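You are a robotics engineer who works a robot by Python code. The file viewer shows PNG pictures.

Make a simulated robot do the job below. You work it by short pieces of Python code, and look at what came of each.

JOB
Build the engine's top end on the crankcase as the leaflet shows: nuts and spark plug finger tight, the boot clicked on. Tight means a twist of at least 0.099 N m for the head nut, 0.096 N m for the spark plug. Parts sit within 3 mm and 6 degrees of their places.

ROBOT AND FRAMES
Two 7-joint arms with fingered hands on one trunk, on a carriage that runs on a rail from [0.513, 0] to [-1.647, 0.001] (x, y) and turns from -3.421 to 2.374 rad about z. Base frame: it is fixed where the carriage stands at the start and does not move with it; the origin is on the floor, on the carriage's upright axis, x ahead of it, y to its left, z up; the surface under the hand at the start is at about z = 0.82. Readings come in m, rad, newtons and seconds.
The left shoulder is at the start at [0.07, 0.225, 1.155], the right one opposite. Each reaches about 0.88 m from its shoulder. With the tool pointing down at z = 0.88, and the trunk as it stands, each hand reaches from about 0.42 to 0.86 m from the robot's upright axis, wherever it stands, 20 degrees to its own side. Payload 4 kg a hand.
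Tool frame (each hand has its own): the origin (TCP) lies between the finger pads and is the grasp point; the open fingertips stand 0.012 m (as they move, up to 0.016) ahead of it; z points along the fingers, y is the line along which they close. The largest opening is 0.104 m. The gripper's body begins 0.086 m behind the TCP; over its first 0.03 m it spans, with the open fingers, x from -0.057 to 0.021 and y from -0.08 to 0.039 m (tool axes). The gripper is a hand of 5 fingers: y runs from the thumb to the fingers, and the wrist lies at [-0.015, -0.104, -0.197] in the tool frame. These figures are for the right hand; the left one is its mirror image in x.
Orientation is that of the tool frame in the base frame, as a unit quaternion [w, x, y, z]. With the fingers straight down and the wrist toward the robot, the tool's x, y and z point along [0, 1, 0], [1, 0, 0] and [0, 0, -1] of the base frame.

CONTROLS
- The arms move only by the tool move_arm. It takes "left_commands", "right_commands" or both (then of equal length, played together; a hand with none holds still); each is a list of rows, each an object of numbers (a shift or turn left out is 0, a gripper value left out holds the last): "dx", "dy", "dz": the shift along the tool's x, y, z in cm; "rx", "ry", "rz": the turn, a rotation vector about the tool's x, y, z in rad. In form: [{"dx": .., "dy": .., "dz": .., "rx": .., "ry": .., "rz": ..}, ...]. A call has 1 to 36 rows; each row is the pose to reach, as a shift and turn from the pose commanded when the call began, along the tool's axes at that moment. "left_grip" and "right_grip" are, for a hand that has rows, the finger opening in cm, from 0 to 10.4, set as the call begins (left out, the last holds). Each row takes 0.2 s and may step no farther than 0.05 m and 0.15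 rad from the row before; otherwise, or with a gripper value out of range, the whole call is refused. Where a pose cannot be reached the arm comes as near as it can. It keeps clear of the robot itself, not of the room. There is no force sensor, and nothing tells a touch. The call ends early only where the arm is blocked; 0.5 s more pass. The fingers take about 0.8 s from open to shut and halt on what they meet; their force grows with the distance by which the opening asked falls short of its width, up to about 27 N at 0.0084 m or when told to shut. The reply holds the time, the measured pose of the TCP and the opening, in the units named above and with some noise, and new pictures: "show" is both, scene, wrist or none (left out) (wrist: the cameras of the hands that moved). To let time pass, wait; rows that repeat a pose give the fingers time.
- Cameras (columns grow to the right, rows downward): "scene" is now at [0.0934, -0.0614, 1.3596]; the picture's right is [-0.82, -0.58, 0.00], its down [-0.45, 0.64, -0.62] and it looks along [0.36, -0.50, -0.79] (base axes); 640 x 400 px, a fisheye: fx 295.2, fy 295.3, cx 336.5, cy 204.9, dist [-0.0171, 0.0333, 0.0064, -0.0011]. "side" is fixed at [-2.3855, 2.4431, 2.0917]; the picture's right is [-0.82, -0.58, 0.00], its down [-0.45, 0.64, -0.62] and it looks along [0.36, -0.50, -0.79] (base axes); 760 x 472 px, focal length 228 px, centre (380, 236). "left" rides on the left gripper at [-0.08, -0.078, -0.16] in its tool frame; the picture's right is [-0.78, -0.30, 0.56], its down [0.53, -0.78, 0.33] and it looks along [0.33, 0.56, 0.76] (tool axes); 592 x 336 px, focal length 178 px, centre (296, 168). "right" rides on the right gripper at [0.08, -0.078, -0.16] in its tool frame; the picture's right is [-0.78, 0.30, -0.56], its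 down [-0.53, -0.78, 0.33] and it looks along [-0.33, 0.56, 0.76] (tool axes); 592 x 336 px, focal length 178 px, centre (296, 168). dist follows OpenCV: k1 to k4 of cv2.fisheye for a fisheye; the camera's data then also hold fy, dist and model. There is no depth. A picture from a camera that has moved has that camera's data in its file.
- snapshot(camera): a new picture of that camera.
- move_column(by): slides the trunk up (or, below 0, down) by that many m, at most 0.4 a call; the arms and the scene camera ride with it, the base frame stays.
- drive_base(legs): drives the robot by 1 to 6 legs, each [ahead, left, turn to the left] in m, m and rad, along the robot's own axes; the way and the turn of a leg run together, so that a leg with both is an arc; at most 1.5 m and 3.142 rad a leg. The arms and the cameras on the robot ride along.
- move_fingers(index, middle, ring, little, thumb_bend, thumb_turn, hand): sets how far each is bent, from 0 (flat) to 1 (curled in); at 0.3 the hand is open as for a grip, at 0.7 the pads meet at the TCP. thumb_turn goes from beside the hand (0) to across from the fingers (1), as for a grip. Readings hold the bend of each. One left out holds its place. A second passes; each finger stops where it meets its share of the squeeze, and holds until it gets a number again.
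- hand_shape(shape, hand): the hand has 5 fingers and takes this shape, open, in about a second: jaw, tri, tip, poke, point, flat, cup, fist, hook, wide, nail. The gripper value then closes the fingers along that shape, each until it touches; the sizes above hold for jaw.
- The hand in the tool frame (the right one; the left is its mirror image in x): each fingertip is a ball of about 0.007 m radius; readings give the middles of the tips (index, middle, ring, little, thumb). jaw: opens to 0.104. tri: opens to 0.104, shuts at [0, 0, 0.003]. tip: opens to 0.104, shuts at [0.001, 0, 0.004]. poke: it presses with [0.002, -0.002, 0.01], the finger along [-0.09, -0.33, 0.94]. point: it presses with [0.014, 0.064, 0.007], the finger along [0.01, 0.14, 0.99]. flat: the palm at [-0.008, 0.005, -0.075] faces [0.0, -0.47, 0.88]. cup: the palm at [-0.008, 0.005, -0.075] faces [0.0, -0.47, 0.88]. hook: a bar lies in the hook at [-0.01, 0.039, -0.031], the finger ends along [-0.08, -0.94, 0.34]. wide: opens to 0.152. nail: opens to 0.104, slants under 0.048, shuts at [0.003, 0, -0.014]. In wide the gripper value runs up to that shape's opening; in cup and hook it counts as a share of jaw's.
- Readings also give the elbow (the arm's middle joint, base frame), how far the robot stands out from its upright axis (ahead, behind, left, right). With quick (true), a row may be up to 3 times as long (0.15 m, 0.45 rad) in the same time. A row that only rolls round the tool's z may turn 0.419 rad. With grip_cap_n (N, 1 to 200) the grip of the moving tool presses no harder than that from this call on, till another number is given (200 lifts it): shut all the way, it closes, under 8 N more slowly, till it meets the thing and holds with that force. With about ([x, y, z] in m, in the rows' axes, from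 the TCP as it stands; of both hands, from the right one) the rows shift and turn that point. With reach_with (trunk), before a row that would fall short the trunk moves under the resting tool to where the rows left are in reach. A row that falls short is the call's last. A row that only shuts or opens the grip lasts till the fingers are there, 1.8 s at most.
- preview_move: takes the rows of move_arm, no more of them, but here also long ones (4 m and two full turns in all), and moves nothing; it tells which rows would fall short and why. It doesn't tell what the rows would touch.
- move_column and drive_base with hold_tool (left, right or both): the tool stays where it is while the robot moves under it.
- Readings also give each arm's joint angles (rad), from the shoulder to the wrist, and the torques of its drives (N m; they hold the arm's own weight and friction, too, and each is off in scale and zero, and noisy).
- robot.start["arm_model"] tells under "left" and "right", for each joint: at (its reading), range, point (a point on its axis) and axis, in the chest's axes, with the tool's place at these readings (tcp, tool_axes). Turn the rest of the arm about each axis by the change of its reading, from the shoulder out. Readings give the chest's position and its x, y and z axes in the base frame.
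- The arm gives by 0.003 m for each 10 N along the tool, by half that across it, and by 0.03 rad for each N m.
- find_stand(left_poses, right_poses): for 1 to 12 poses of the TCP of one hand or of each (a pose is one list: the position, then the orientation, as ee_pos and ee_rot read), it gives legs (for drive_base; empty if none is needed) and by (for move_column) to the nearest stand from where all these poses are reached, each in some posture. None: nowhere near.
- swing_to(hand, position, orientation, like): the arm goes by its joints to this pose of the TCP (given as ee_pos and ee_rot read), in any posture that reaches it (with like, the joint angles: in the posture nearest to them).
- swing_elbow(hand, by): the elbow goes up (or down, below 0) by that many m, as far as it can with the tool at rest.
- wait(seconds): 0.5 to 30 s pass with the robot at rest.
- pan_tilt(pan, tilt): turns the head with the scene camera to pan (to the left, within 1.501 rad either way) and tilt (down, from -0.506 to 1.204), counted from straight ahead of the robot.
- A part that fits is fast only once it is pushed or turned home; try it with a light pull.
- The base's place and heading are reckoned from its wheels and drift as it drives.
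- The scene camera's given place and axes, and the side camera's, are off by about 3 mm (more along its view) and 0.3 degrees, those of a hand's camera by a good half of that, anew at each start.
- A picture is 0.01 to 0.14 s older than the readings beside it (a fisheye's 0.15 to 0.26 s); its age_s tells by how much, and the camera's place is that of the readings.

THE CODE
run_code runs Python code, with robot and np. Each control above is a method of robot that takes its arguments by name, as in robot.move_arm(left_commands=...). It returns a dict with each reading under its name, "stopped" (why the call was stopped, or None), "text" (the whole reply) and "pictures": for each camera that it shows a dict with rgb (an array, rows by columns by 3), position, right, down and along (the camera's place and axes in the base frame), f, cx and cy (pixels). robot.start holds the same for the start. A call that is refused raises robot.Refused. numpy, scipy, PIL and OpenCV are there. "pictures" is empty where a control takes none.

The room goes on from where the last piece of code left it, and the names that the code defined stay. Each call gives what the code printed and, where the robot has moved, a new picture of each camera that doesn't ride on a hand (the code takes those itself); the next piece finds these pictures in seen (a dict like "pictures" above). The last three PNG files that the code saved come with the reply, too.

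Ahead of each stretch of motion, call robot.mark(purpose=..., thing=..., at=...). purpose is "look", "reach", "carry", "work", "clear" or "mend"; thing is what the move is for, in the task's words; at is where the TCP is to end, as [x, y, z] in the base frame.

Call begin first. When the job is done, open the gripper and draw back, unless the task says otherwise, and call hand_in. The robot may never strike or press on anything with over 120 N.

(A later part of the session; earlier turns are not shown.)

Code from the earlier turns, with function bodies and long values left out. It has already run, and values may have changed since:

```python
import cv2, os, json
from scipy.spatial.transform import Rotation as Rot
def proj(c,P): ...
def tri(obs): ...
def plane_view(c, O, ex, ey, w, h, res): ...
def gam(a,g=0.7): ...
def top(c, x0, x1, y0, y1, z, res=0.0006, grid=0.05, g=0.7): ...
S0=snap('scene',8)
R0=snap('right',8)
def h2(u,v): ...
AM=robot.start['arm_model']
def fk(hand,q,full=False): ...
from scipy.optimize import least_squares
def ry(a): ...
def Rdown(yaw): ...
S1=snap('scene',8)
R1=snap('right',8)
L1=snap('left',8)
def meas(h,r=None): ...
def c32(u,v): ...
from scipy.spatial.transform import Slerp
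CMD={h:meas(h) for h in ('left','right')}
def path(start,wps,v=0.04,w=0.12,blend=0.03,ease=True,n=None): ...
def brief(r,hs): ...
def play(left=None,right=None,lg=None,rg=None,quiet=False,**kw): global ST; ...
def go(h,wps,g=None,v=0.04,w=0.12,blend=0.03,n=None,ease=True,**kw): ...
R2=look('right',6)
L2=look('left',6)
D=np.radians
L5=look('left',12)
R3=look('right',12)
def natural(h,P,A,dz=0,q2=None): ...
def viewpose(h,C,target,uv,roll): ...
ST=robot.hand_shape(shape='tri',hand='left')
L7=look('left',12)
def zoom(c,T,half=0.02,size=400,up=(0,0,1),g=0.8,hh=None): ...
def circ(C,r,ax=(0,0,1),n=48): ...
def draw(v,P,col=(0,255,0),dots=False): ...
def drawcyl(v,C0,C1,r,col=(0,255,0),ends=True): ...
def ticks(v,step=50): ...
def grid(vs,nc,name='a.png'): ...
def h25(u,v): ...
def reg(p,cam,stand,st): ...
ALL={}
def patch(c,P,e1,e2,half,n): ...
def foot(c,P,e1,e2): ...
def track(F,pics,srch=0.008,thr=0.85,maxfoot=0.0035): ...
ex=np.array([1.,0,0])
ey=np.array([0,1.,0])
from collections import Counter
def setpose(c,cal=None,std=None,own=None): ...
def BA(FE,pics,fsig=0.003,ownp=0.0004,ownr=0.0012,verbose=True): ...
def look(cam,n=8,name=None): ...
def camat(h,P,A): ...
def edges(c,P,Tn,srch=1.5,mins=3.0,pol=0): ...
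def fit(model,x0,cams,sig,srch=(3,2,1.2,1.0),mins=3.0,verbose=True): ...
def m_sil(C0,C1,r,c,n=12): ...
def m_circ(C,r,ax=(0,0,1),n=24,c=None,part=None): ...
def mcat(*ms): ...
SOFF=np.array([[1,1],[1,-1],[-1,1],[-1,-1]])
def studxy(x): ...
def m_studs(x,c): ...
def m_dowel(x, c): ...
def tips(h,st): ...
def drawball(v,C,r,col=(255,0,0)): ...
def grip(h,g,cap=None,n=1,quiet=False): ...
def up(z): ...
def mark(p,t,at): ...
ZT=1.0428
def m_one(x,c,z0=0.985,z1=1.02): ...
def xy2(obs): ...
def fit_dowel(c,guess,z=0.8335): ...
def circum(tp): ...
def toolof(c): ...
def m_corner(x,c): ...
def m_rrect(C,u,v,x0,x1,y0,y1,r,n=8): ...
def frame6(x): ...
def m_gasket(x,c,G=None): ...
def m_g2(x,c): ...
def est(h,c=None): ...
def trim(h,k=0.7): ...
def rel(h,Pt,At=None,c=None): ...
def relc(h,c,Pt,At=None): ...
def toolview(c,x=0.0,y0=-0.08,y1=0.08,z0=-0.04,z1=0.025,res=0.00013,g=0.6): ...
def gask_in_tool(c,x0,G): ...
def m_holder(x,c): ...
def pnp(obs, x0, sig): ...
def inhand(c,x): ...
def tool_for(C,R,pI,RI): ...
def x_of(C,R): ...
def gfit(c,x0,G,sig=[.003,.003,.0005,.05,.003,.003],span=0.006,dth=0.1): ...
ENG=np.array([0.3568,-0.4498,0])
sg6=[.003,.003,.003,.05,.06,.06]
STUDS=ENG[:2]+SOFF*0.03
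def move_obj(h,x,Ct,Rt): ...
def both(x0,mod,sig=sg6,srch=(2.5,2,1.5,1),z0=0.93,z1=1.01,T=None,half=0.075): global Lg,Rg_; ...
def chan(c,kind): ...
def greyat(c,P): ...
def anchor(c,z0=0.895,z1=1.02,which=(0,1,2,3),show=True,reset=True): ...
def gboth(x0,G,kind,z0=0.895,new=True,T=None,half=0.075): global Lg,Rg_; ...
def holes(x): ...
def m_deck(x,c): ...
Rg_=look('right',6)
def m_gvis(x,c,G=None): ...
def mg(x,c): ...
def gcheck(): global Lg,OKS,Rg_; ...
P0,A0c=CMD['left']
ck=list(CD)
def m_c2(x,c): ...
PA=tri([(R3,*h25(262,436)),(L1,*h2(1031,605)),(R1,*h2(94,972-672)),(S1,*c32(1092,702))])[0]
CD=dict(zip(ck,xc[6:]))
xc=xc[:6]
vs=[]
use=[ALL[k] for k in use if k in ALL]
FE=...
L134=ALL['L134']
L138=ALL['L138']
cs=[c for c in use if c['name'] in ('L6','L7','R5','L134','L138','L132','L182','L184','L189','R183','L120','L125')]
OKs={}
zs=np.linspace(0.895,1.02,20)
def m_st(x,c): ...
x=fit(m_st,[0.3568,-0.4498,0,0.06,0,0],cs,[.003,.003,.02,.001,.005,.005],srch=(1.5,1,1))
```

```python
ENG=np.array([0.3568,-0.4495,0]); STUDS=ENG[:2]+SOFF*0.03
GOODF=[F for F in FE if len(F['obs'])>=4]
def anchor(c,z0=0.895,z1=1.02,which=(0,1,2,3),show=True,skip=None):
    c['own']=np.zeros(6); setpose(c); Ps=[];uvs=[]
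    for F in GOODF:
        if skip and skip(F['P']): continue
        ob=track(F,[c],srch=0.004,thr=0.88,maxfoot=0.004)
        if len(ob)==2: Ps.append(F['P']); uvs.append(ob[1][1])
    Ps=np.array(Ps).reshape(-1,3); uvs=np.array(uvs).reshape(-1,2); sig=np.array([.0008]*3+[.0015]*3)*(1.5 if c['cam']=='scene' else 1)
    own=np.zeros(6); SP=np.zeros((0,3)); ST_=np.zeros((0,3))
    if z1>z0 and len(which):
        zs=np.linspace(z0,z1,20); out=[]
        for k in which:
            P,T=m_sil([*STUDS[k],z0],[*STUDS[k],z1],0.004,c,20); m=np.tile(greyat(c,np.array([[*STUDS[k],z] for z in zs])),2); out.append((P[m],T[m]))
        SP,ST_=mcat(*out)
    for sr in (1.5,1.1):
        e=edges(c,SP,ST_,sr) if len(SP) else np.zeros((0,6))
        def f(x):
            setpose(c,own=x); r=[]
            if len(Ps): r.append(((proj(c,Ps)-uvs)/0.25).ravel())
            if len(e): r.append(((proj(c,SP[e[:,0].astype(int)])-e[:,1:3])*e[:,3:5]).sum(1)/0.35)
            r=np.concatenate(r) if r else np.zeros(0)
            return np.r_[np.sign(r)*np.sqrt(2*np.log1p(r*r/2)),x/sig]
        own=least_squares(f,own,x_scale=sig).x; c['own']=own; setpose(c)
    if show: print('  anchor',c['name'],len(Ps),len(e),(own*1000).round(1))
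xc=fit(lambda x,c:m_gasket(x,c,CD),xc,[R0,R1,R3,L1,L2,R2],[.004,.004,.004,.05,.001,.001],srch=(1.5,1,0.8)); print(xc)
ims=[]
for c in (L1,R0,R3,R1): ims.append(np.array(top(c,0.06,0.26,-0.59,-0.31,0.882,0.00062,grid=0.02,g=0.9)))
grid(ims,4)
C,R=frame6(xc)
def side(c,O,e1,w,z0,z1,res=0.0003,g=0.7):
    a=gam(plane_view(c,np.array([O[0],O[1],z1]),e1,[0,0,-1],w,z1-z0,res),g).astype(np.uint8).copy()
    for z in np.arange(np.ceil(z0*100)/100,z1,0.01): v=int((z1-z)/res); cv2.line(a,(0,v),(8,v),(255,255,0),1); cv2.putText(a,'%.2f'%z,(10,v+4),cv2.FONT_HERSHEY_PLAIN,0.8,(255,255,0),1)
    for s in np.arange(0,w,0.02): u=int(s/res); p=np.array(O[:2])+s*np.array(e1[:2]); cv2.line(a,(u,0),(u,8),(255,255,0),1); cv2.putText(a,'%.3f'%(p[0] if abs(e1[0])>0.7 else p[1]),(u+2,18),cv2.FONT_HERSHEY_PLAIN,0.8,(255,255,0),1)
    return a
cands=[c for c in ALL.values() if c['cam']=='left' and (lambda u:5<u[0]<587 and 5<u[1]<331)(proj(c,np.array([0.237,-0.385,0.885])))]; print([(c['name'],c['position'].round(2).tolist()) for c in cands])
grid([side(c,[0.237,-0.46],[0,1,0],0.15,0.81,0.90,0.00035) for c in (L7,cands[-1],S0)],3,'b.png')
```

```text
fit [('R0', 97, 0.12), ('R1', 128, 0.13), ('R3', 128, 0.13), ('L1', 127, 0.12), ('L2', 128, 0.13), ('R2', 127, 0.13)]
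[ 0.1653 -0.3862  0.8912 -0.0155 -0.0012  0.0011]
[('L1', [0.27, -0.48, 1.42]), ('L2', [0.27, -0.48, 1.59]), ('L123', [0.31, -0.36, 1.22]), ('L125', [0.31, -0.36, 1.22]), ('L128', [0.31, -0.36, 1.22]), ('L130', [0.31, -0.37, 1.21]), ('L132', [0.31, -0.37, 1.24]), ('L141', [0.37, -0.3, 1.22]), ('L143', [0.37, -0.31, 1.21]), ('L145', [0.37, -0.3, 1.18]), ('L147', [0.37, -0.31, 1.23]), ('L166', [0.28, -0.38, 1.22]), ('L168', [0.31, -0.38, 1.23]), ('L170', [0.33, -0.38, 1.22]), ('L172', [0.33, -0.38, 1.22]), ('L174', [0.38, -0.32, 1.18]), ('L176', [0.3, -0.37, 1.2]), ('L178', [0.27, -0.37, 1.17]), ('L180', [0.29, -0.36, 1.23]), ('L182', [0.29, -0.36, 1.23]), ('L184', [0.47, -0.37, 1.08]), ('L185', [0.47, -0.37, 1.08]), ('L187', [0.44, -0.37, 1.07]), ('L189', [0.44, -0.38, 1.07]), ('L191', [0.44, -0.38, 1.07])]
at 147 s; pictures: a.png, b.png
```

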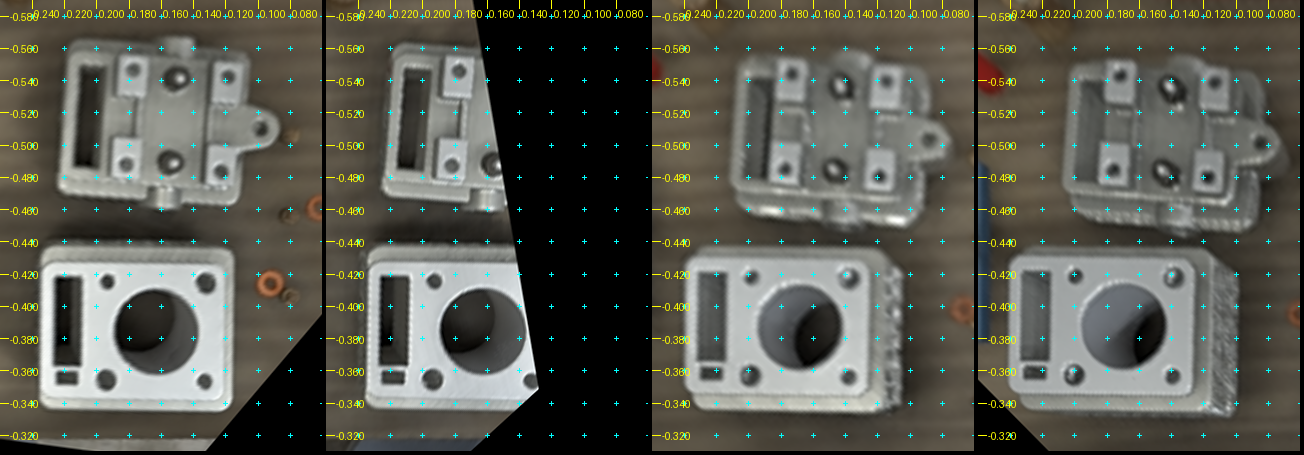

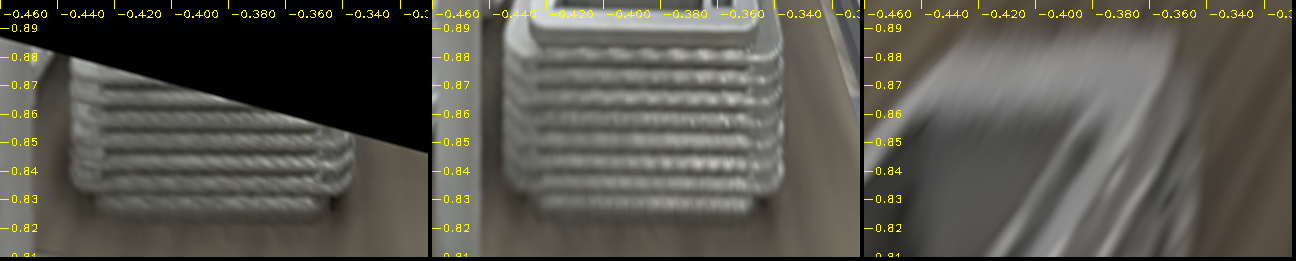

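```python
def handview(c,h,x=-0.012,y0=-0.10,y1=0.10,z0=-0.14,z1=0.02,res=0.00032):
    P,A=meas(h,c['st']); a=plane_view(c,P+A@[x,y0,z0],A[:,1],A[:,2],y1-y0,z1-z0,res)
    im=gam(a,0.7).astype(np.uint8).copy()
    for y in np.arange(np.ceil(y0*100),y1*100):
        for z in np.arange(np.ceil(z0*100),z1*100): cv2.circle(im,(int((y/100-y0)/res),int((z/100-z0)/res)),1,(0,255,255),-1)
        cv2.putText(im,'%d'%y,(int((y/100-y0)/res),10),cv2.FONT_HERSHEY_PLAIN,0.8,(255,255,0),1)
    for z in np.arange(np.ceil(z0*100),z1*100): cv2.putText(im,'%d'%z,(0,int((z/100-z0)/res)+4),cv2.FONT_HERSHEY_PLAIN,0.8,(255,255,0),1)
    print(c['name'],'cam in tool',(A.T@(c['position']-P)).round(3),c['st'][h+'_finger_gap'])
    return im
grid([handview(ALL[k],'left') for k in ('R173','R192')],2)
```

```text
R173 cam in tool [-0.242 -0.057 -0.015] 0.0965
R192 cam in tool [-0.358 -0.056 -0.026] 0.0965
at 147 s; pictures: a.png
```

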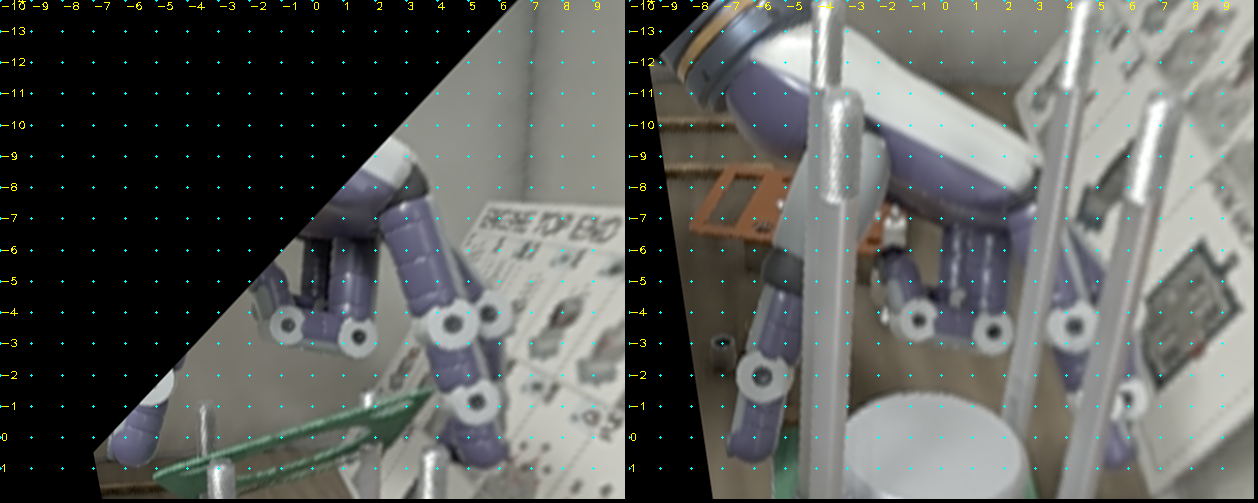

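```python
for h in ('right','left'):
    for dz in (0,0.1):
        s=''
        for P in ([0.175,-0.386,0.885],[0.2,-0.42,1.0],[0.24,-0.45,1.125],[0.37,-0.45,1.125],[0.37,-0.45,0.99]):
            o_=natural(h,np.array(P),Rdown(D(-90)),dz=dz)
            if len(o_): b=o_[np.argmax(o_[:,10])]; s+=' | n%d m%.2f q6 %.2f q7 %.2f ez %.2f'%(len(o_),b[10],b[5],b[6],b[9])
            else: s+=' | none'
        print(h,dz,s)
print(ST['trunk travel left (down, up)'])
```

```text
right 0  | n23 m0.32 q6 -1.48 q7 1.72 ez 1.15 | n23 m0.20 q6 -1.59 q7 1.78 ez 1.24 | n8 m0.26 q6 -1.53 q7 1.84 ez 1.38 | n9 m0.48 q6 -1.51 q7 1.95 ez 1.41 | n21 m0.39 q6 -1.62 q7 1.85 ez 1.23
right 0.1  | n24 m0.61 q6 -1.28 q7 1.75 ez 1.20 | n23 m0.39 q6 -1.48 q7 1.69 ez 1.26 | n23 m0.32 q6 -1.56 q7 1.82 ez 1.38 | n21 m0.41 q6 -1.60 q7 1.91 ez 1.38 | n20 m0.49 q6 -1.52 q7 1.77 ez 1.25
left 0  | n21 m0.39 q6 -1.62 q7 1.11 ez 1.00 | n21 m0.35 q6 -1.66 q7 1.86 ez 1.24 | n10 m0.45 q6 -1.55 q7 1.84 ez 1.38 | n10 m0.21 q6 -1.77 q7 1.41 ez 1.24 | n23 m0.32 q6 -1.68 q7 0.26 ez 0.99
left 0.1  | n20 m0.46 q6 -1.42 q7 1.53 ez 1.13 | n21 m0.44 q6 -1.57 q7 1.77 ez 1.25 | n22 m0.43 q6 -1.57 q7 1.82 ez 1.37 | n23 m0.27 q6 -1.71 q7 1.23 ez 1.23 | n24 m0.50 q6 -1.38 q7 0.52 ez 1.09
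[-0.821, 0.119]
at 147 s; pictures: none, as the robot has not moved
```

```python
Cc,Rcy=frame6(xc); Ag=Rdown(xc[3]-np.pi/2); Pg=np.r_[(Cc+Rcy[:,0]*0.012)[:2],0.876]
mark('reach','cylinder',Pg)
P0,A0c=CMD['left']
play(left=[(P0+[0.004,0.004,0.003],A0c),(P0+[0.012,0.005,0.008],A0c)],quiet=True)
z0=np.mean([ST['chest position'][2]]); ST=robot.move_column(by=0.10); 
for h in CMD: CMD[h]=(CMD[h][0]+up(0.10),CMD[h][1])
brief(ST,['left','right']); trim('left',0.8); trim('right',0.8)
ST=robot.hand_shape(shape='wide',hand='right')
AB=ry(D(85))@Rdown(D(-90)); PB=np.array([0.468,-0.4495,0.975])
pr=path(CMD['right'],[(np.array([0.18,-0.44,1.03]),Slerp([0,1],Rot.from_matrix([CMD['right'][1],Ag]))(0.75).as_matrix()),(Pg+up(0.055),Ag)],v=0.035,w=0.11)
pl=path(CMD['left'],[(PB,AB)],n=len(pr))
play(pl,pr,lg=0.5,rg=12.6)
print(ST['right_fingertips'],ST['left_fingertips'])
Re=look('right',8); anchor(Re,which=())
xc2=gfit(Re,xc,CD,span=0.003,dth=0.02); print(xc2)
v=zoom(Re,Cc+[0.01,0,0],0.1,600,g=0.8); draw(v,m_gasket(xc2,Re,CD)[0],(255,0,255),True)
Le=look('left',8)
grid([v,cv2.resize(gam(Le['rgb'],0.8).astype(np.uint8),None,fx=1.2,fy=1.2)],2)
```

```text
t 149.5 stopped: None chest [0.2692, -0.0005, 1.4255]
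  left [ 0.4253 -0.4575  1.0013] err mm [ 0.5 -2.4 -0.7] deg [0.03 0.17 0.11] gap 0.0965 q [0.532, 1.019, -1.211, 1.962, 0.421, -0.468, 1.45] 
    tq [9.23, 7.52, 7.82, 4.45, -0.1, 0.93, -0.04] elb [0.7845, -0.1538, 1.2626]
  right [ 0.2032 -0.5655  1.1358] err mm [ 0.2 -1.1 -1.2] deg [ 0.16 -0.11 -0.07] gap 0.1036 q [0.298, 0.559, -0.424, 1.902, 1.087, -0.705, -0.464] 
    tq [10.9, 4.91, 5.62, 7.6, 0.27, 1.01, 0.19] elb [-0.1211, -0.1887, 1.1534]
t 153.9 stopped: None chest [0.2695, -0.0001, 1.425]
  left [ 0.4677 -0.45    0.9749] err mm [-0.3 -0.5 -0.1] deg [-0.15 -0.11 -0.17] gap 0.0054 q [0.565, 0.894, -1.555, 1.257, 0.597, 0.881, 1.799] 
    tq [8.85, 7.6, 6.45, 1.6, 0.37, 1.47, -0.13] elb [0.7527, -0.1767, 1.2327]
  right [ 0.1795 -0.3861  0.9303] err mm [ 2.2  0.3 -0.7] deg [-0.34  0.12  0.2 ] gap 0.1271 q [-0.243, 0.208, -0.525, 2.044, -0.333, -1.199, 0.66] 
    tq [2.69, 0.32, 1.18, 8.74, -0.32, 0.75, 0.1] elb [-0.0141, -0.0172, 1.0988]
[[0.0056, 0.0692, -0.0044], [-0.0104, 0.0701, -0.0027], [-0.0283, 0.0711, -0.0066], [-0.043, 0.0672, -0.0266], [-0.0004, -0.0705, -0.005]] [[-0.0085, 0.0092, 0.0041], [0.0086, 0.009, 0.0042], [0.0237, -0.0071, -0.0559], [0.0367, -0.0085, -0.0615], [0.0004, -0.0101, 0.0026]]
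  anchor R193 4 0 [ 0.7 -0.4  0.5 -0.4  0.8  0.9]
  fit [('R193', 121, 0.14)]
[ 0.1663 -0.3858  0.8915 -0.011  -0.0028 -0.0011]
at 154 s; pictures: scene, side, a.png
```

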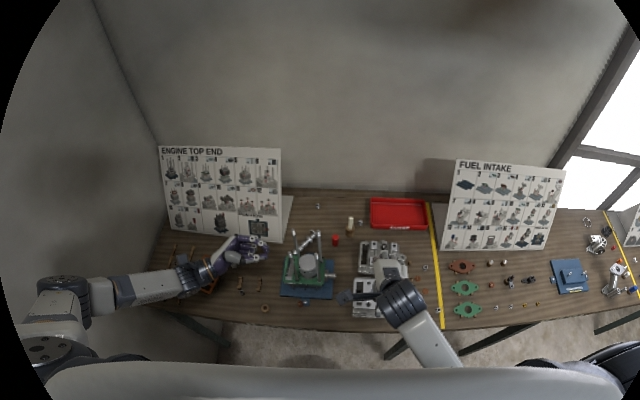

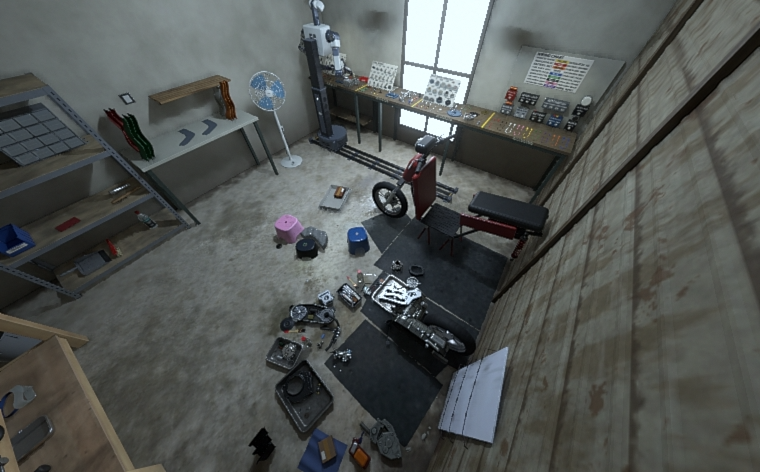

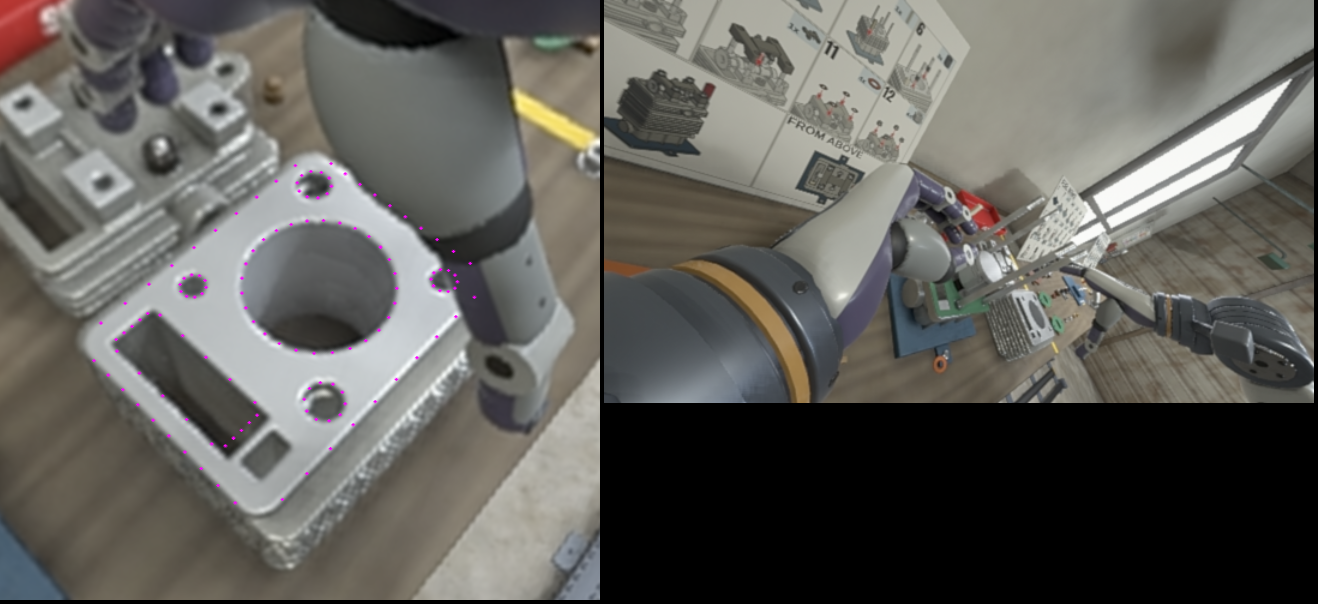

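```python
CD=dict(x0=-0.042,x1=0.070,w=0.042,rb=0.026,s0=0.045,s1=0.063,sw=0.021,sa=-0.033,rbig=0.0065,rs=0.0046,p0=0.048,p1=0.060,q0=0.0245,q1=0.033); ck=list(CD)
def m_cyltop(x,c,G=None):
    G=G or CD; C,R=frame6(x); u,v,n=R.T
    return mcat(m_gasket(x,c,G),m_rrect(C,u,v,G['p0'],G['p1'],G['q0'],G['q1'],0.001,4))
x=fit(lambda x,c:m_cyltop(x[:6],c,dict(zip(ck,x[6:]))),np.r_[xc2,list(CD.values())],[Re,R1,R3,L1],[.002,.002,.002,.02,.001,.001]+[.0015]*len(ck),srch=(2,1.5,1)); CD=dict(zip(ck,x[6:])); print(x[:6],{k:round(float(v),4) for k,v in CD.items()})
xc2=fit(m_cyltop,x[:6],[Re],[.002,.002,.0005,.02,.001,.001],srch=(1.5,1)); print(xc2)
Cc,Rcy=frame6(xc2); Ag=Rdown(xc2[3]-np.pi/2); Pg=np.r_[(Cc+Rcy[:,0]*0.012)[:2],0.876]
t=relc('right',Re,Pg,Ag)
go('right',[(t[0]+up(0.025),t[1]),t],g=11.6,v=0.014,blend=0.008)
tq0=np.array(ST['right_joint torques'])
r=grip('right',0,cap=200)
mark('carry','cylinder',[0.369,-0.4495,0.99])
P0,A0c=CMD['right']
play(right=[(P0+up(z),A0c) for z in (0.002,0.005,0.009,0.014,0.018)])
Rf=look('right',4); P,A=toolof(Rf); print(ST['right_fingertips'])
xc3=gfit(Rf,xc2+np.r_[0,0,0.017,0,0,0],m_cyltop,sig=sg6,span=0.003,dth=0.03); xc3=fit(m_cyltop,xc3,[Rf],sg6,srch=(2,1.5,1)); pI,RI=inhand(Rf,xc3); print(xc3,pI,'\n',RI)
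v=zoom(Rf,xc3[:3]+[0.01,0,-0.01],0.09,600,g=0.8); draw(v,m_cyltop(xc3,Rf)[0],(255,0,255),True)
grid([v,zoom(look('left',4),xc3[:3]+[0.01,0,-0.01],0.1,600,g=0.8)],2)
```

```text
fit [('R193', 138, 0.25), ('R1', 144, 0.11), ('R3', 144, 0.11), ('L1', 144, 0.18)]
[ 0.1657 -0.3862  0.8904 -0.0134 -0.0032 -0.0002] {'x0': -0.0419, 'x1': 0.0701, 'w': 0.0414, 'rb': 0.0261, 's0': 0.045, 's1': 0.0631, 'sw': 0.022, 'sa': -0.0331, 'rbig': 0.0063, 'rs': 0.0044, 'p0': 0.047, 'p1': 0.0612, 'q0': 0.0248, 'q1': 0.0333}
  fit [('R193', 138, 0.11)]
[ 0.1662 -0.386   0.8911 -0.0109 -0.0033 -0.0004]
t 155.3 stopped: None chest [0.2693, -0.0003, 1.4257]
  right [ 0.179  -0.3896  0.8779] err mm [ 2.4 -0.7  2.2] deg [-0.22 -0.11  0.37] gap 0.1174 q [-0.223, 0.223, -0.545, 1.871, -0.347, -1.058, 0.74] 
    tq [2.4, 1.04, 1.31, 8.79, -0.51, 0.68, 0.18] elb [-0.0185, -0.0235, 1.0938]
t 156.9 stopped: None chest [0.2692, -0.0007, 1.4258]
  right [ 0.1781 -0.3909  0.8793] err mm [ 1.5 -2.   3.6] deg [-0.1  -0.22  0.25] gap 0.1004 q [-0.223, 0.225, -0.543, 1.876, -0.34, -1.061, 0.737] 
    tq [0.87, 1.4, 0.44, 6.7, 0.08, -0.16, -0.01] elb [-0.0234, -0.0248, 1.0981]
   tips [[0.0061, 0.0547, 0.0036], [-0.0112, 0.0532, 0.0042], [-0.028, 0.0529, 0.0002], [-0.0428, 0.0548, -0.0181], [-0.0004, -0.0588, 0.002]]
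t 158.4 stopped: None chest [0.2693, -0.0007, 1.4256]
  right [ 0.1769 -0.3884  0.8917] err mm [ 0.3  0.5 -2. ] deg [-0.1  -0.11  0.37] gap 0.0918 q [-0.225, 0.229, -0.541, 1.918, -0.333, -1.098, 0.719] 
    tq [5.35, 0.67, 2.34, 10.36, -0.93, 0.83, 0.15] elb [-0.0231, -0.0198, 1.1009]
[[0.0056, 0.0475, 0.0049], [-0.0113, 0.0485, 0.0033], [-0.0267, 0.0471, 0.0016], [-0.0425, 0.0466, -0.0146], [0.0008, -0.0477, 0.0051]]
  fit [('R195', 88, 0.29)]
  fit [('R195', 91, 0.25)]
[ 0.1681 -0.3837  0.9047 -0.0318  0.032  -0.007 ] [-0.008  -0.005  -0.0123] 
 [[ 0.9997  0.0214 -0.0083]
 [ 0.0217 -0.9993  0.0301]
 [-0.0076 -0.0303 -0.9995]]
at 158 s; pictures: scene, side, a.png
```

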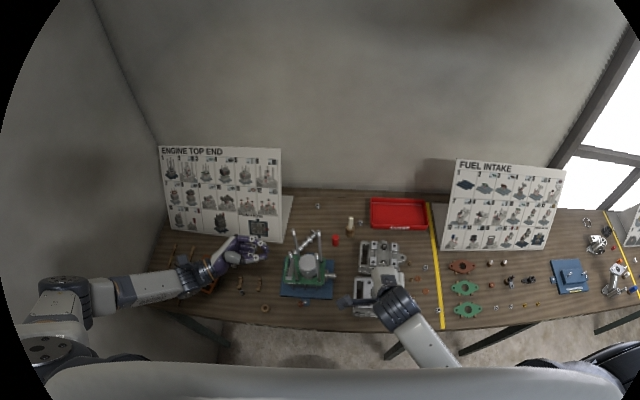

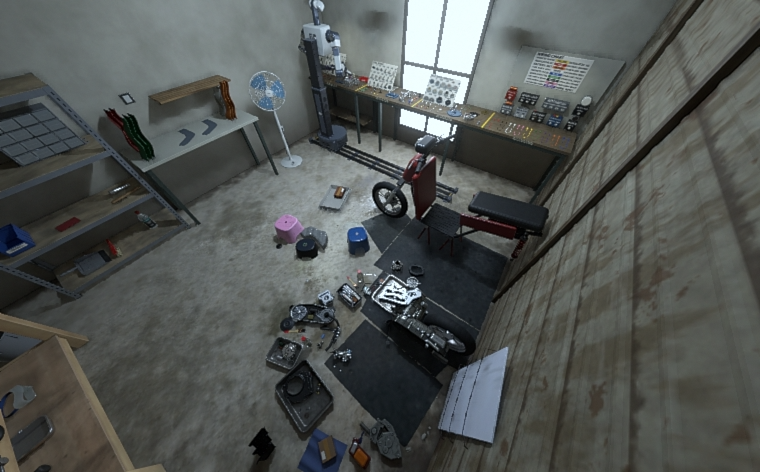

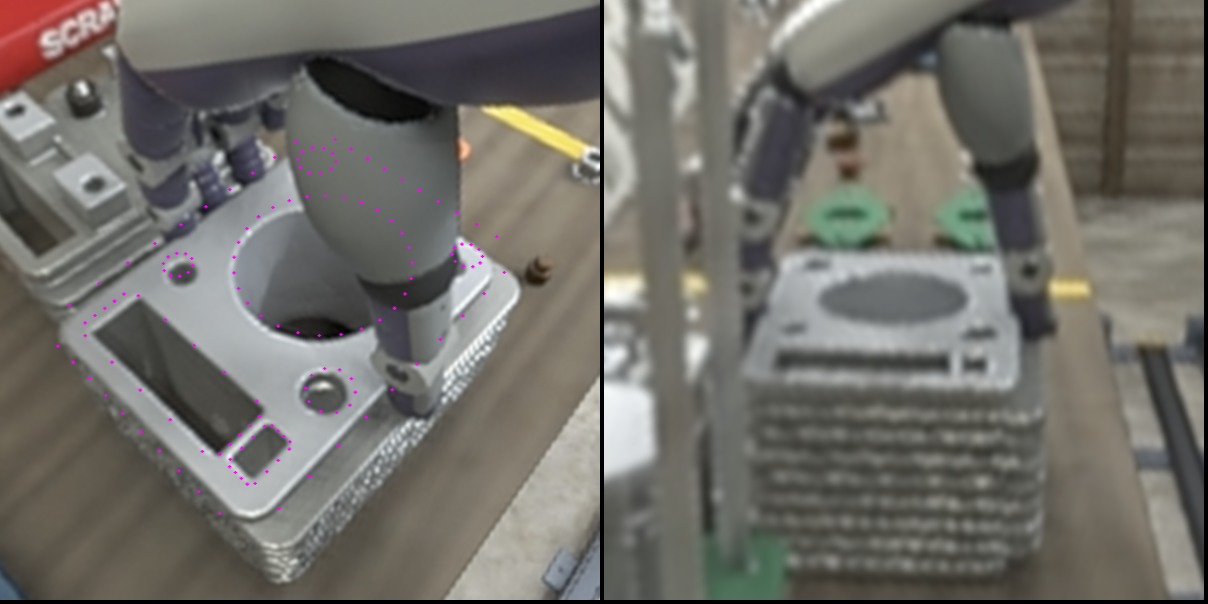

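```python
Rf=look('right',8); Lf=look('left',8); anchor(Rf,which=())
for z in (0,0.004):
    x=gfit(Rf,xc2+np.r_[0,0,z,0,0,0],m_cyltop,sig=sg6,span=0.003,dth=0.03); x=fit(m_cyltop,x,[Rf],sg6,srch=(2,1.5,1)); print(x,inhand(Rf,x)[0])
v=zoom(Rf,xc3[:3]+[0.01,0,-0.01],0.09,600,g=0.8); draw(v,m_cyltop(x,Rf)[0],(255,0,255),True)
def handview2(c,h,**k):
    c=dict(c); return handview(c,h,**k)
grid([v,handview(Lf,'right',x=0.01,y0=-0.08,y1=0.08,z0=-0.08,z1=0.08,res=0.00027)],2)
```

```text
anchor R197 1 0 [ 0.1  0.6 -0.4  0.4 -0.1 -0.1]
  fit [('R197', 115, 0.16)]
  fit [('R197', 112, 0.15)]
[ 0.1643 -0.3879  0.8907 -0.026   0.0051 -0.0068] [-0.0117 -0.0007  0.0017]
  fit [('R197', 115, 0.16)]
  fit [('R197', 112, 0.15)]
[ 0.1643 -0.3879  0.8907 -0.0261  0.0056 -0.0069] [-0.0117 -0.0007  0.0017]
L198 cam in tool [ 0.444 -0.025 -0.178] 0.0918
at 158 s; pictures: a.png
```

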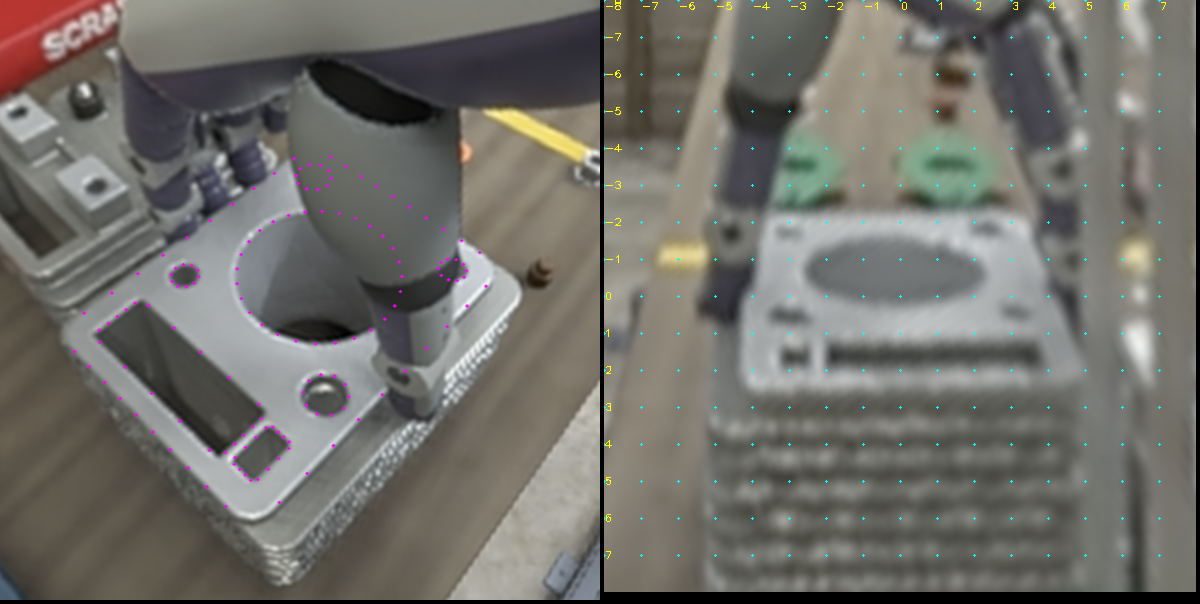

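```python
LOG=[]
def addlog(st):
    if not any(s['t']==st['t'] for s in LOG): LOG.append({k:v for k,v in st.items() if k not in('pictures','text','arm_model')})
addlog(robot.start)
for c in ALL.values():
    if 'st' in c: addlog(c['st'])
LOG.sort(key=lambda s:s['t']); print(len(LOG))
def linkframes(h,q):
    m=AM[h]; R=np.eye(3); t=np.zeros(3); out=[]
    for i in range(7):
        p=R@np.array(m['point'][i])+t; a=R@np.array(m['axis'][i]); a/=np.linalg.norm(a)
        Ri=Rot.from_rotvec(a*(q[i]-m['at'][i])).as_matrix(); R=Ri@R; t=Ri@(t-p)+p; out.append((p,a,R.copy()))
    return out
Z0={h:linkframes(h,np.zeros(7)) for h in AM}
def regress(h,q):
    L=linkframes(h,q); Y=np.zeros((7,28)); M=np.diag([1,1 if h=='left' else -1,1.]); g=np.array([0,0,9.81])
    for k,(pk,ak,Rk) in enumerate(L):
        Q=Rk@Z0[h][k][2].T@M
        for i in range(k+1):
            p,a,_=L[i]; Y[i,4*k]=a@np.cross(pk-p,g)
            for j in range(3): Y[i,4*k+1+j]=a@np.cross(Q[:,j],g)
    return Y
free=[(h,s) for s in LOG for h in ('left','right') if not(h=='left' and (59<s['t']<61)) and not (h=='right' and s['t']>155)]
seen_=set(); fr=[]
for h,s in free:
    key=(h,tuple(np.round(s[h+'_joint angles'],2)))
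    fr.append((h,s,key))
cnt=Counter(k for _,_,k in fr)
Ys=np.array([regress(h,s[h+'_joint angles']) for h,s,_ in fr]); Ts=np.array([s[h+'_joint torques'] for h,s,_ in fr]); hs=np.array([h=='right' for h,_,_ in fr]).astype(int); ws=np.array([1/np.sqrt(cnt[k]) for _,_,k in fr])
sj=np.array([.6,.6,.4,.4,.15,.12,.06])
def gm(p,Y,hi): return (Y@p[:28])*(1+p[28:42].reshape(2,7)[hi])+p[42:56].reshape(2,7)[hi]
pri=np.r_[np.tile([2,.1,.1,.2],7),np.full(14,.05),np.tile(sj,2)]
s=least_squares(lambda p:np.r_[((gm(p,Ys,hs)-Ts)/sj*ws[:,None]).ravel(),p/pri],np.zeros(56),loss='soft_l1'); GP=s.x
print('rms',np.sqrt(np.mean((gm(GP,Ys,hs)-Ts)**2,0)))
def wrench(h,s=None,at=None,full=False):
    """force the hand puts on the world at the TCP (base axes), from torques minus gravity"""
    s=s or ST; q=s[h+'_joint angles']; d=np.array(s[h+'_joint torques'])-gm(GP,regress(h,q),int(h=='right'))
    T,A,P,X=fk(h,q,True); Rc=np.array(s['chest axes']).T
    if at is not None: T=T+A@at
    J=np.c_[np.cross(X,T-P),X]; W=np.array([.5,.5,.4,.4,.15,.12,.06])
    if full: w=np.linalg.lstsq(J/W[:,None],d/W,rcond=None)[0]; return np.r_[Rc@w[:3],Rc@w[3:]]
    return Rc@np.linalg.lstsq(J[:,:3]/W[:,None],d/W,rcond=None)[0]
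print('free spread',np.std([wrench(h,s) for h,s,_ in fr],0))
print('gasket rim',[wrench('left',s,np.array([0,-0.055,0.01])).round(1) for s in LOG if 59<s['t']<61])
print('now',wrench('right'),wrench('right',full=True))
for q,tq in [([-0.223,0.223,-0.545,1.871,-0.347,-1.058,0.74],[2.4,1.04,1.31,8.79,-0.51,0.68,0.18]),([-0.223,0.225,-0.543,1.876,-0.34,-1.061,0.737],[0.87,1.4,0.44,6.7,0.08,-0.16,-0.01])]:
    print(wrench('right',{'right_joint angles':q,'right_joint torques':tq,'chest axes':ST['chest axes']}))
```

```text
48
rms [0.2827 0.3303 0.1521 0.2447 0.0953 0.0804 0.0359]
free spread [0.454  0.6751 0.7228]
gasket rim [array([-1. ,  1.8, -8.2]), array([  0.4,  -1.1, -10.9])]
now [-1.7953 -0.8638  4.4518] [-1.6033 -1.9915  4.6092  0.3322  0.0144 -0.0092]
[-0.4084  0.06    0.1567]
[-0.7725  2.883  -3.3406]
at 158 s; pictures: none, as the robot has not moved
```

```python
_brief=brief
def brief(r,hs):
    addlog(r)
    print('t',r['t'],'stopped:',r['stopped'])
    known=set(r.keys())
    for line in r['text'].split('\n'):
        if line.split(':')[0] not in known: print('  >>',line)
    for h in hs:
        P,A=meas(h,r); e=(P-CMD[h][0])*1000; er=np.degrees(Rot.from_matrix(A@CMD[h][1].T).as_rotvec())
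        print(' ',h,P,'err',np.round(e,1),np.round(er,1),'gap',r[h+'_finger_gap'],'F',wrench(h,r).round(1),'q',np.round(r[h+'_joint angles'],2).tolist())
P0,A0c=CMD['right']
play(right=[(P0+up(z),A0c) for z in (0.002,0.004,0.006)])
print(ST['right_fingertips'])
Rf=look('right',4); anchor(Rf,which=())
x=gfit(Rf,x,m_cyltop,sig=sg6,span=0.002,dth=0.02); x=fit(m_cyltop,x,[Rf],sg6,srch=(2,1.5,1)); print(x,inhand(Rf,x)[0],wrench('right',full=True))
v=zoom(Rf,x[:3]+[0.01,0,-0.01],0.09,500,g=0.8); draw(v,m_cyltop(x,Rf)[0],(255,0,255),True); grid([v],1)
```

```text
t 159.5 stopped: None
  right [ 0.1776 -0.3916  0.8955] err [ 1.  -2.7 -4.2] [-0.1 -0.1  0.3] gap 0.09 F [-0.4  1.4 12.6] q [-0.22, 0.23, -0.54, 1.93, -0.33, -1.11, 0.71]
[[0.005, 0.0467, 0.005], [-0.0114, 0.0469, 0.0038], [-0.0277, 0.0466, -0.0003], [-0.0427, 0.0474, -0.0134], [0.0001, -0.0461, 0.0056]]
  anchor R199 0 0 [0. 0. 0. 0. 0. 0.]
  fit [('R199', 117, 0.12)]
  fit [('R199', 116, 0.12)]
[ 0.1634 -0.3899  0.8941 -0.0262  0.003  -0.0604] [-0.0121  0.0004  0.0027] [ 0.7793  0.0484 12.4331  0.2926  0.2555 -0.0927]
at 159 s; pictures: scene, side, a.png
```

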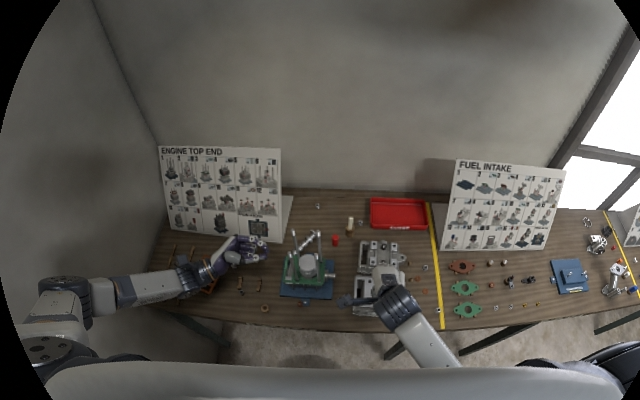

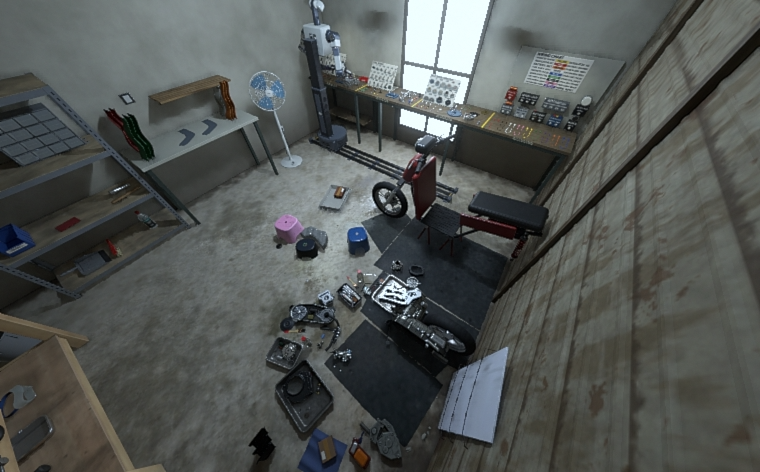

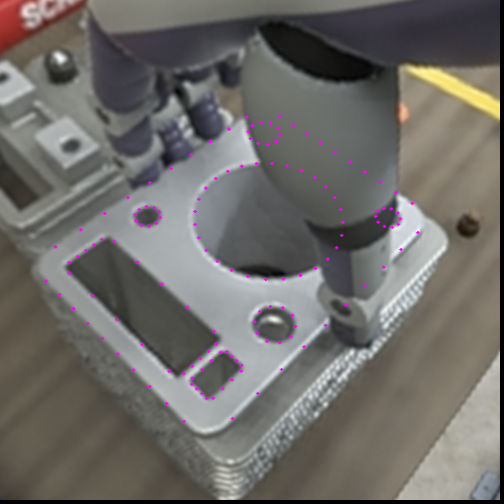

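```python
def cyl_now(h,x,n=4):
    c=look(h,n); x=gfit(c,x,m_cyltop,sig=sg6,span=0.002,dth=0.02); x=fit(m_cyltop,x,[c],sg6,srch=(2,1.5,1),verbose=False)
    p,R=inhand(c,x); print('cyl',x[:3],np.degrees(x[3:]).round(1),'in hand',(p*1000).round(1),'depth at thumb/fingers',[round(float((p+R@[0.012,s*0.042,0])[2]*1000),1) for s in (1,-1)]); return c,x
P0,A0c=CMD['right']
play(right=[(P0+up(z),A0c) for z in (0.002,0.004,0.006,0.007)])
Rf,x=cyl_now('right',x+np.r_[0,0,0.004,0,0,-0.03]); print(wrench('right',full=True),ST['right_fingertips'])
v=zoom(Rf,x[:3]+[0.01,0,-0.01],0.09,500,g=0.8); draw(v,m_cyltop(x,Rf)[0],(255,0,255),True); grid([v,zoom(look('left',4),x[:3]+[0.01,0,-0.03],0.08,500,g=0.8)],2)
```

```text
t 160.6 stopped: None
  right [ 0.1789 -0.3909  0.9061] err [ 2.3 -2.  -0.6] [-0.1 -0.1  0.3] gap 0.0899 F [ 0.1  0.1 11.3] q [-0.22, 0.22, -0.54, 1.96, -0.32, -1.14, 0.7]
  fit [('R200', 116, 0.14)]
cyl [ 0.1643 -0.3895  0.9046] [-1.4  0.4 -5. ] in hand [-12.1   0.6   3. ] depth at thumb/fingers [1.7, 2.2]
[ 0.3865  0.1749 11.206  -0.0479  0.0724 -0.0638] [[0.0051, 0.0462, 0.005], [-0.0114, 0.0469, 0.0038], [-0.0267, 0.0452, 0.0002], [-0.0425, 0.0467, -0.0138], [0.0001, -0.0461, 0.0056]]
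at 161 s; pictures: scene, side, a.png
```

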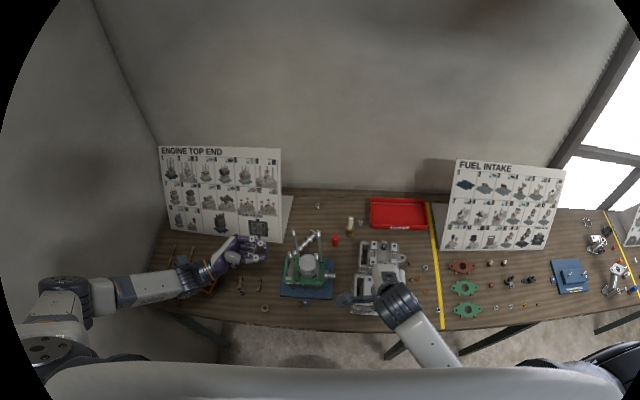

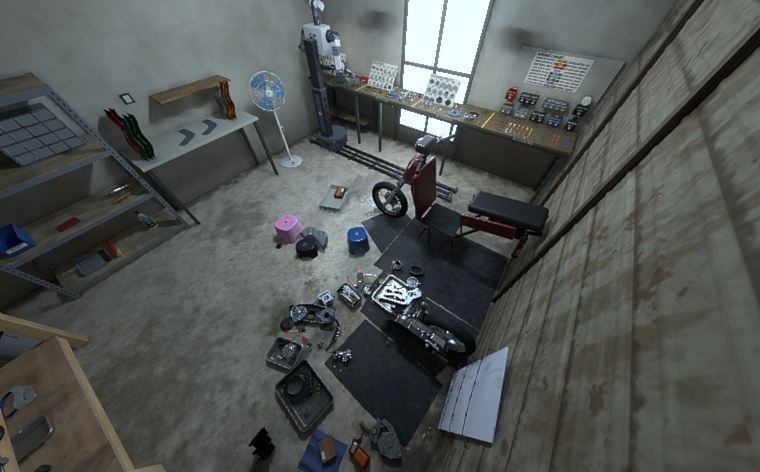

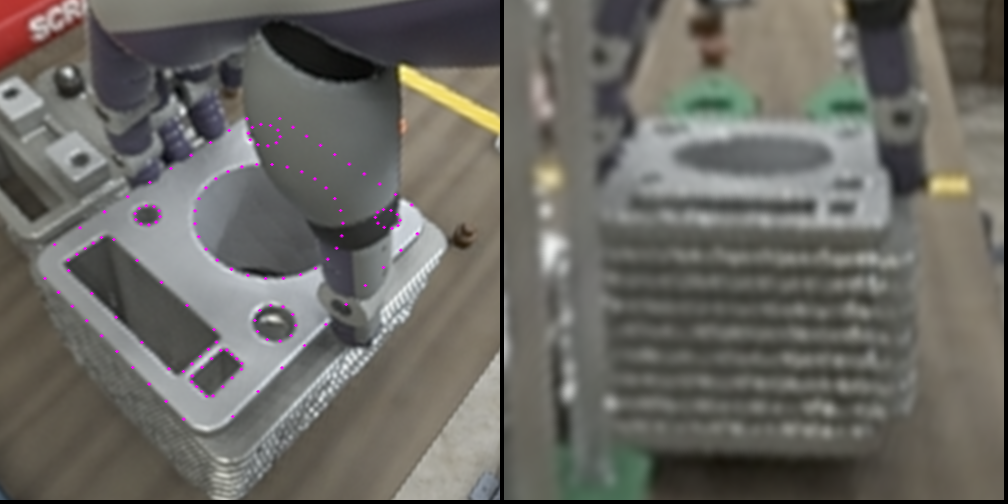

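```python
Rf,x=cyl_now('right',x,12)
ST=robot.wait(seconds=3); brief(ST,['right'])
Rf,x=cyl_now('right',x,12); print(ST['right_fingertips'])
```

```text
fit [('R202', 118, 0.14)]
cyl [ 0.1643 -0.3895  0.9046] [-1.4  0.4 -5. ] in hand [-12.1   0.6   3. ] depth at thumb/fingers [1.7, 2.2]
t 163.6 stopped: None
  right [ 0.179  -0.3909  0.9059] err [ 2.4 -2.  -0.8] [-0.1 -0.1  0.3] gap 0.0885 F [-0.1  0.7 12.3] q [-0.22, 0.22, -0.54, 1.96, -0.32, -1.14, 0.7]
  fit [('R203', 113, 0.12)]
cyl [ 0.1646 -0.3891  0.904 ] [-1.8  0.6 -6.2] in hand [-11.9   0.2   3.2] depth at thumb/fingers [1.5, 2.4]
[[0.005, 0.046, 0.0049], [-0.0114, 0.0469, 0.0038], [-0.0269, 0.044, 0.0001], [-0.0431, 0.0468, -0.0143], [0.0011, -0.0459, 0.0047]]
at 164 s; pictures: scene, side
```

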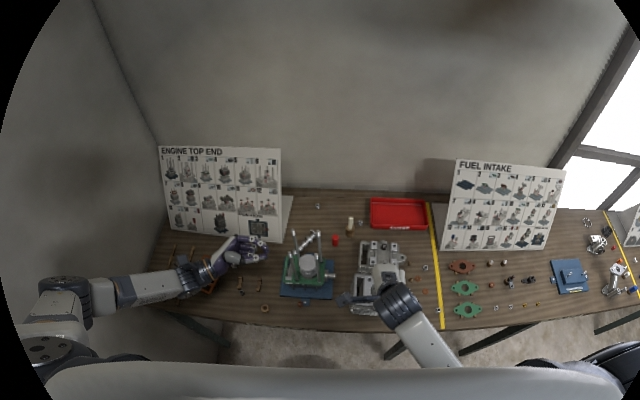

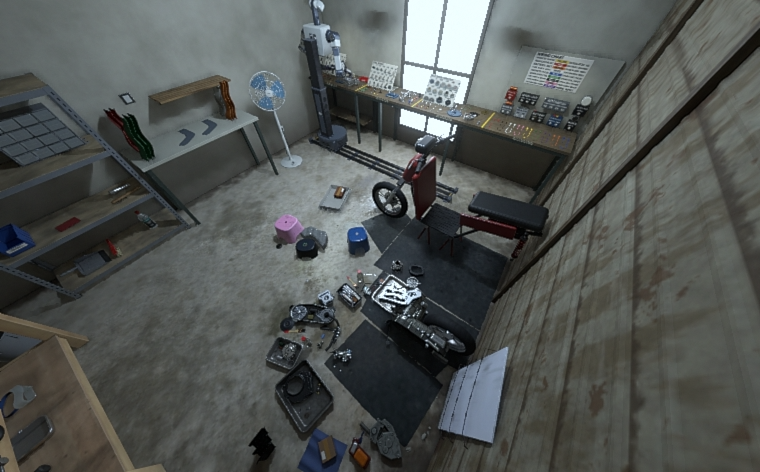

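```python
mark('mend','cylinder: grip the top flange with three fingers',[0.177,-0.389,0.893])
P0,A0c=CMD['right']
play(right=[(P0-up(z),A0c) for z in (0.003,0.006,0.009,0.012,0.0145,0.016)])
P0,A0c=CMD['right']
play(right=[(P0,A0c),(P0,A0c),(P0+up(0.004),A0c),(P0+up(0.014),A0c),(P0+up(0.024),A0c)],rg=10.4,quiet=True)
ST=robot.hand_shape(shape='tri',hand='right')
Rf,x=cyl_now('right',np.r_[x[:2],0.891,x[3],0,0],8)
Cc,Rcy=frame6(x); Ag=Rdown(x[3]-np.pi/2); Pg=np.r_[(Cc+Rcy[:,0]*0.012)[:2],x[2]+0.001]
t=relc('right',Rf,Pg,Ag)
go('right',[(t[0]+up(0.011),t[1]),t],g=9.0,v=0.006,blend=0.004)
Rf,x=cyl_now('right',x,8); print(ST['right_fingertips'])
v=zoom(Rf,x[:3]+[0.01,0,-0.01],0.09,500,g=0.8); draw(v,m_cyltop(x,Rf)[0],(255,0,255),True); grid([v,zoom(look('left',8),x[:3]+[0.01,0,0],0.07,500,g=0.8)],2)
```

```text
t 165.1 stopped: None
  right [ 0.1786 -0.3901  0.8938] err [ 2.  -1.2  3.1] [-0.6  0.1  0.3] gap 0.0876 F [-0.2 -0.4  3.6] q [-0.23, 0.22, -0.54, 1.92, -0.35, -1.09, 0.72]
  fit [('R204', 125, 0.16)]
cyl [ 0.1649 -0.3895  0.8904] [-0.5 -0.7 -0.6] in hand [-11.3  -0.1  25.9] depth at thumb/fingers [26.3, 25.2]
t 172.4 stopped: None
  right [ 0.1774 -0.3909  0.8896] err [ 0.1 -2.1 -0.2] [-0.1 -0.1  0.3] gap 0.0879 F [ 0.3 -0.4 -2.2] q [-0.22, 0.22, -0.54, 1.91, -0.34, -1.09, 0.72]
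  fit [('R205', 115, 0.17)]
cyl [ 0.1659 -0.3889  0.891 ] [-0.6 -0.7  0.9] in hand [-12.5  -1.2  -0.4] depth at thumb/fingers [0.3, -0.8]
[[0.008, 0.0526, 0.0031], [-0.0088, 0.0523, 0.0044], [-0.0249, -0.0076, -0.0545], [-0.0364, -0.0084, -0.0623], [-0.0001, -0.053, 0.0027]]
at 172 s; pictures: scene, side, a.png
```

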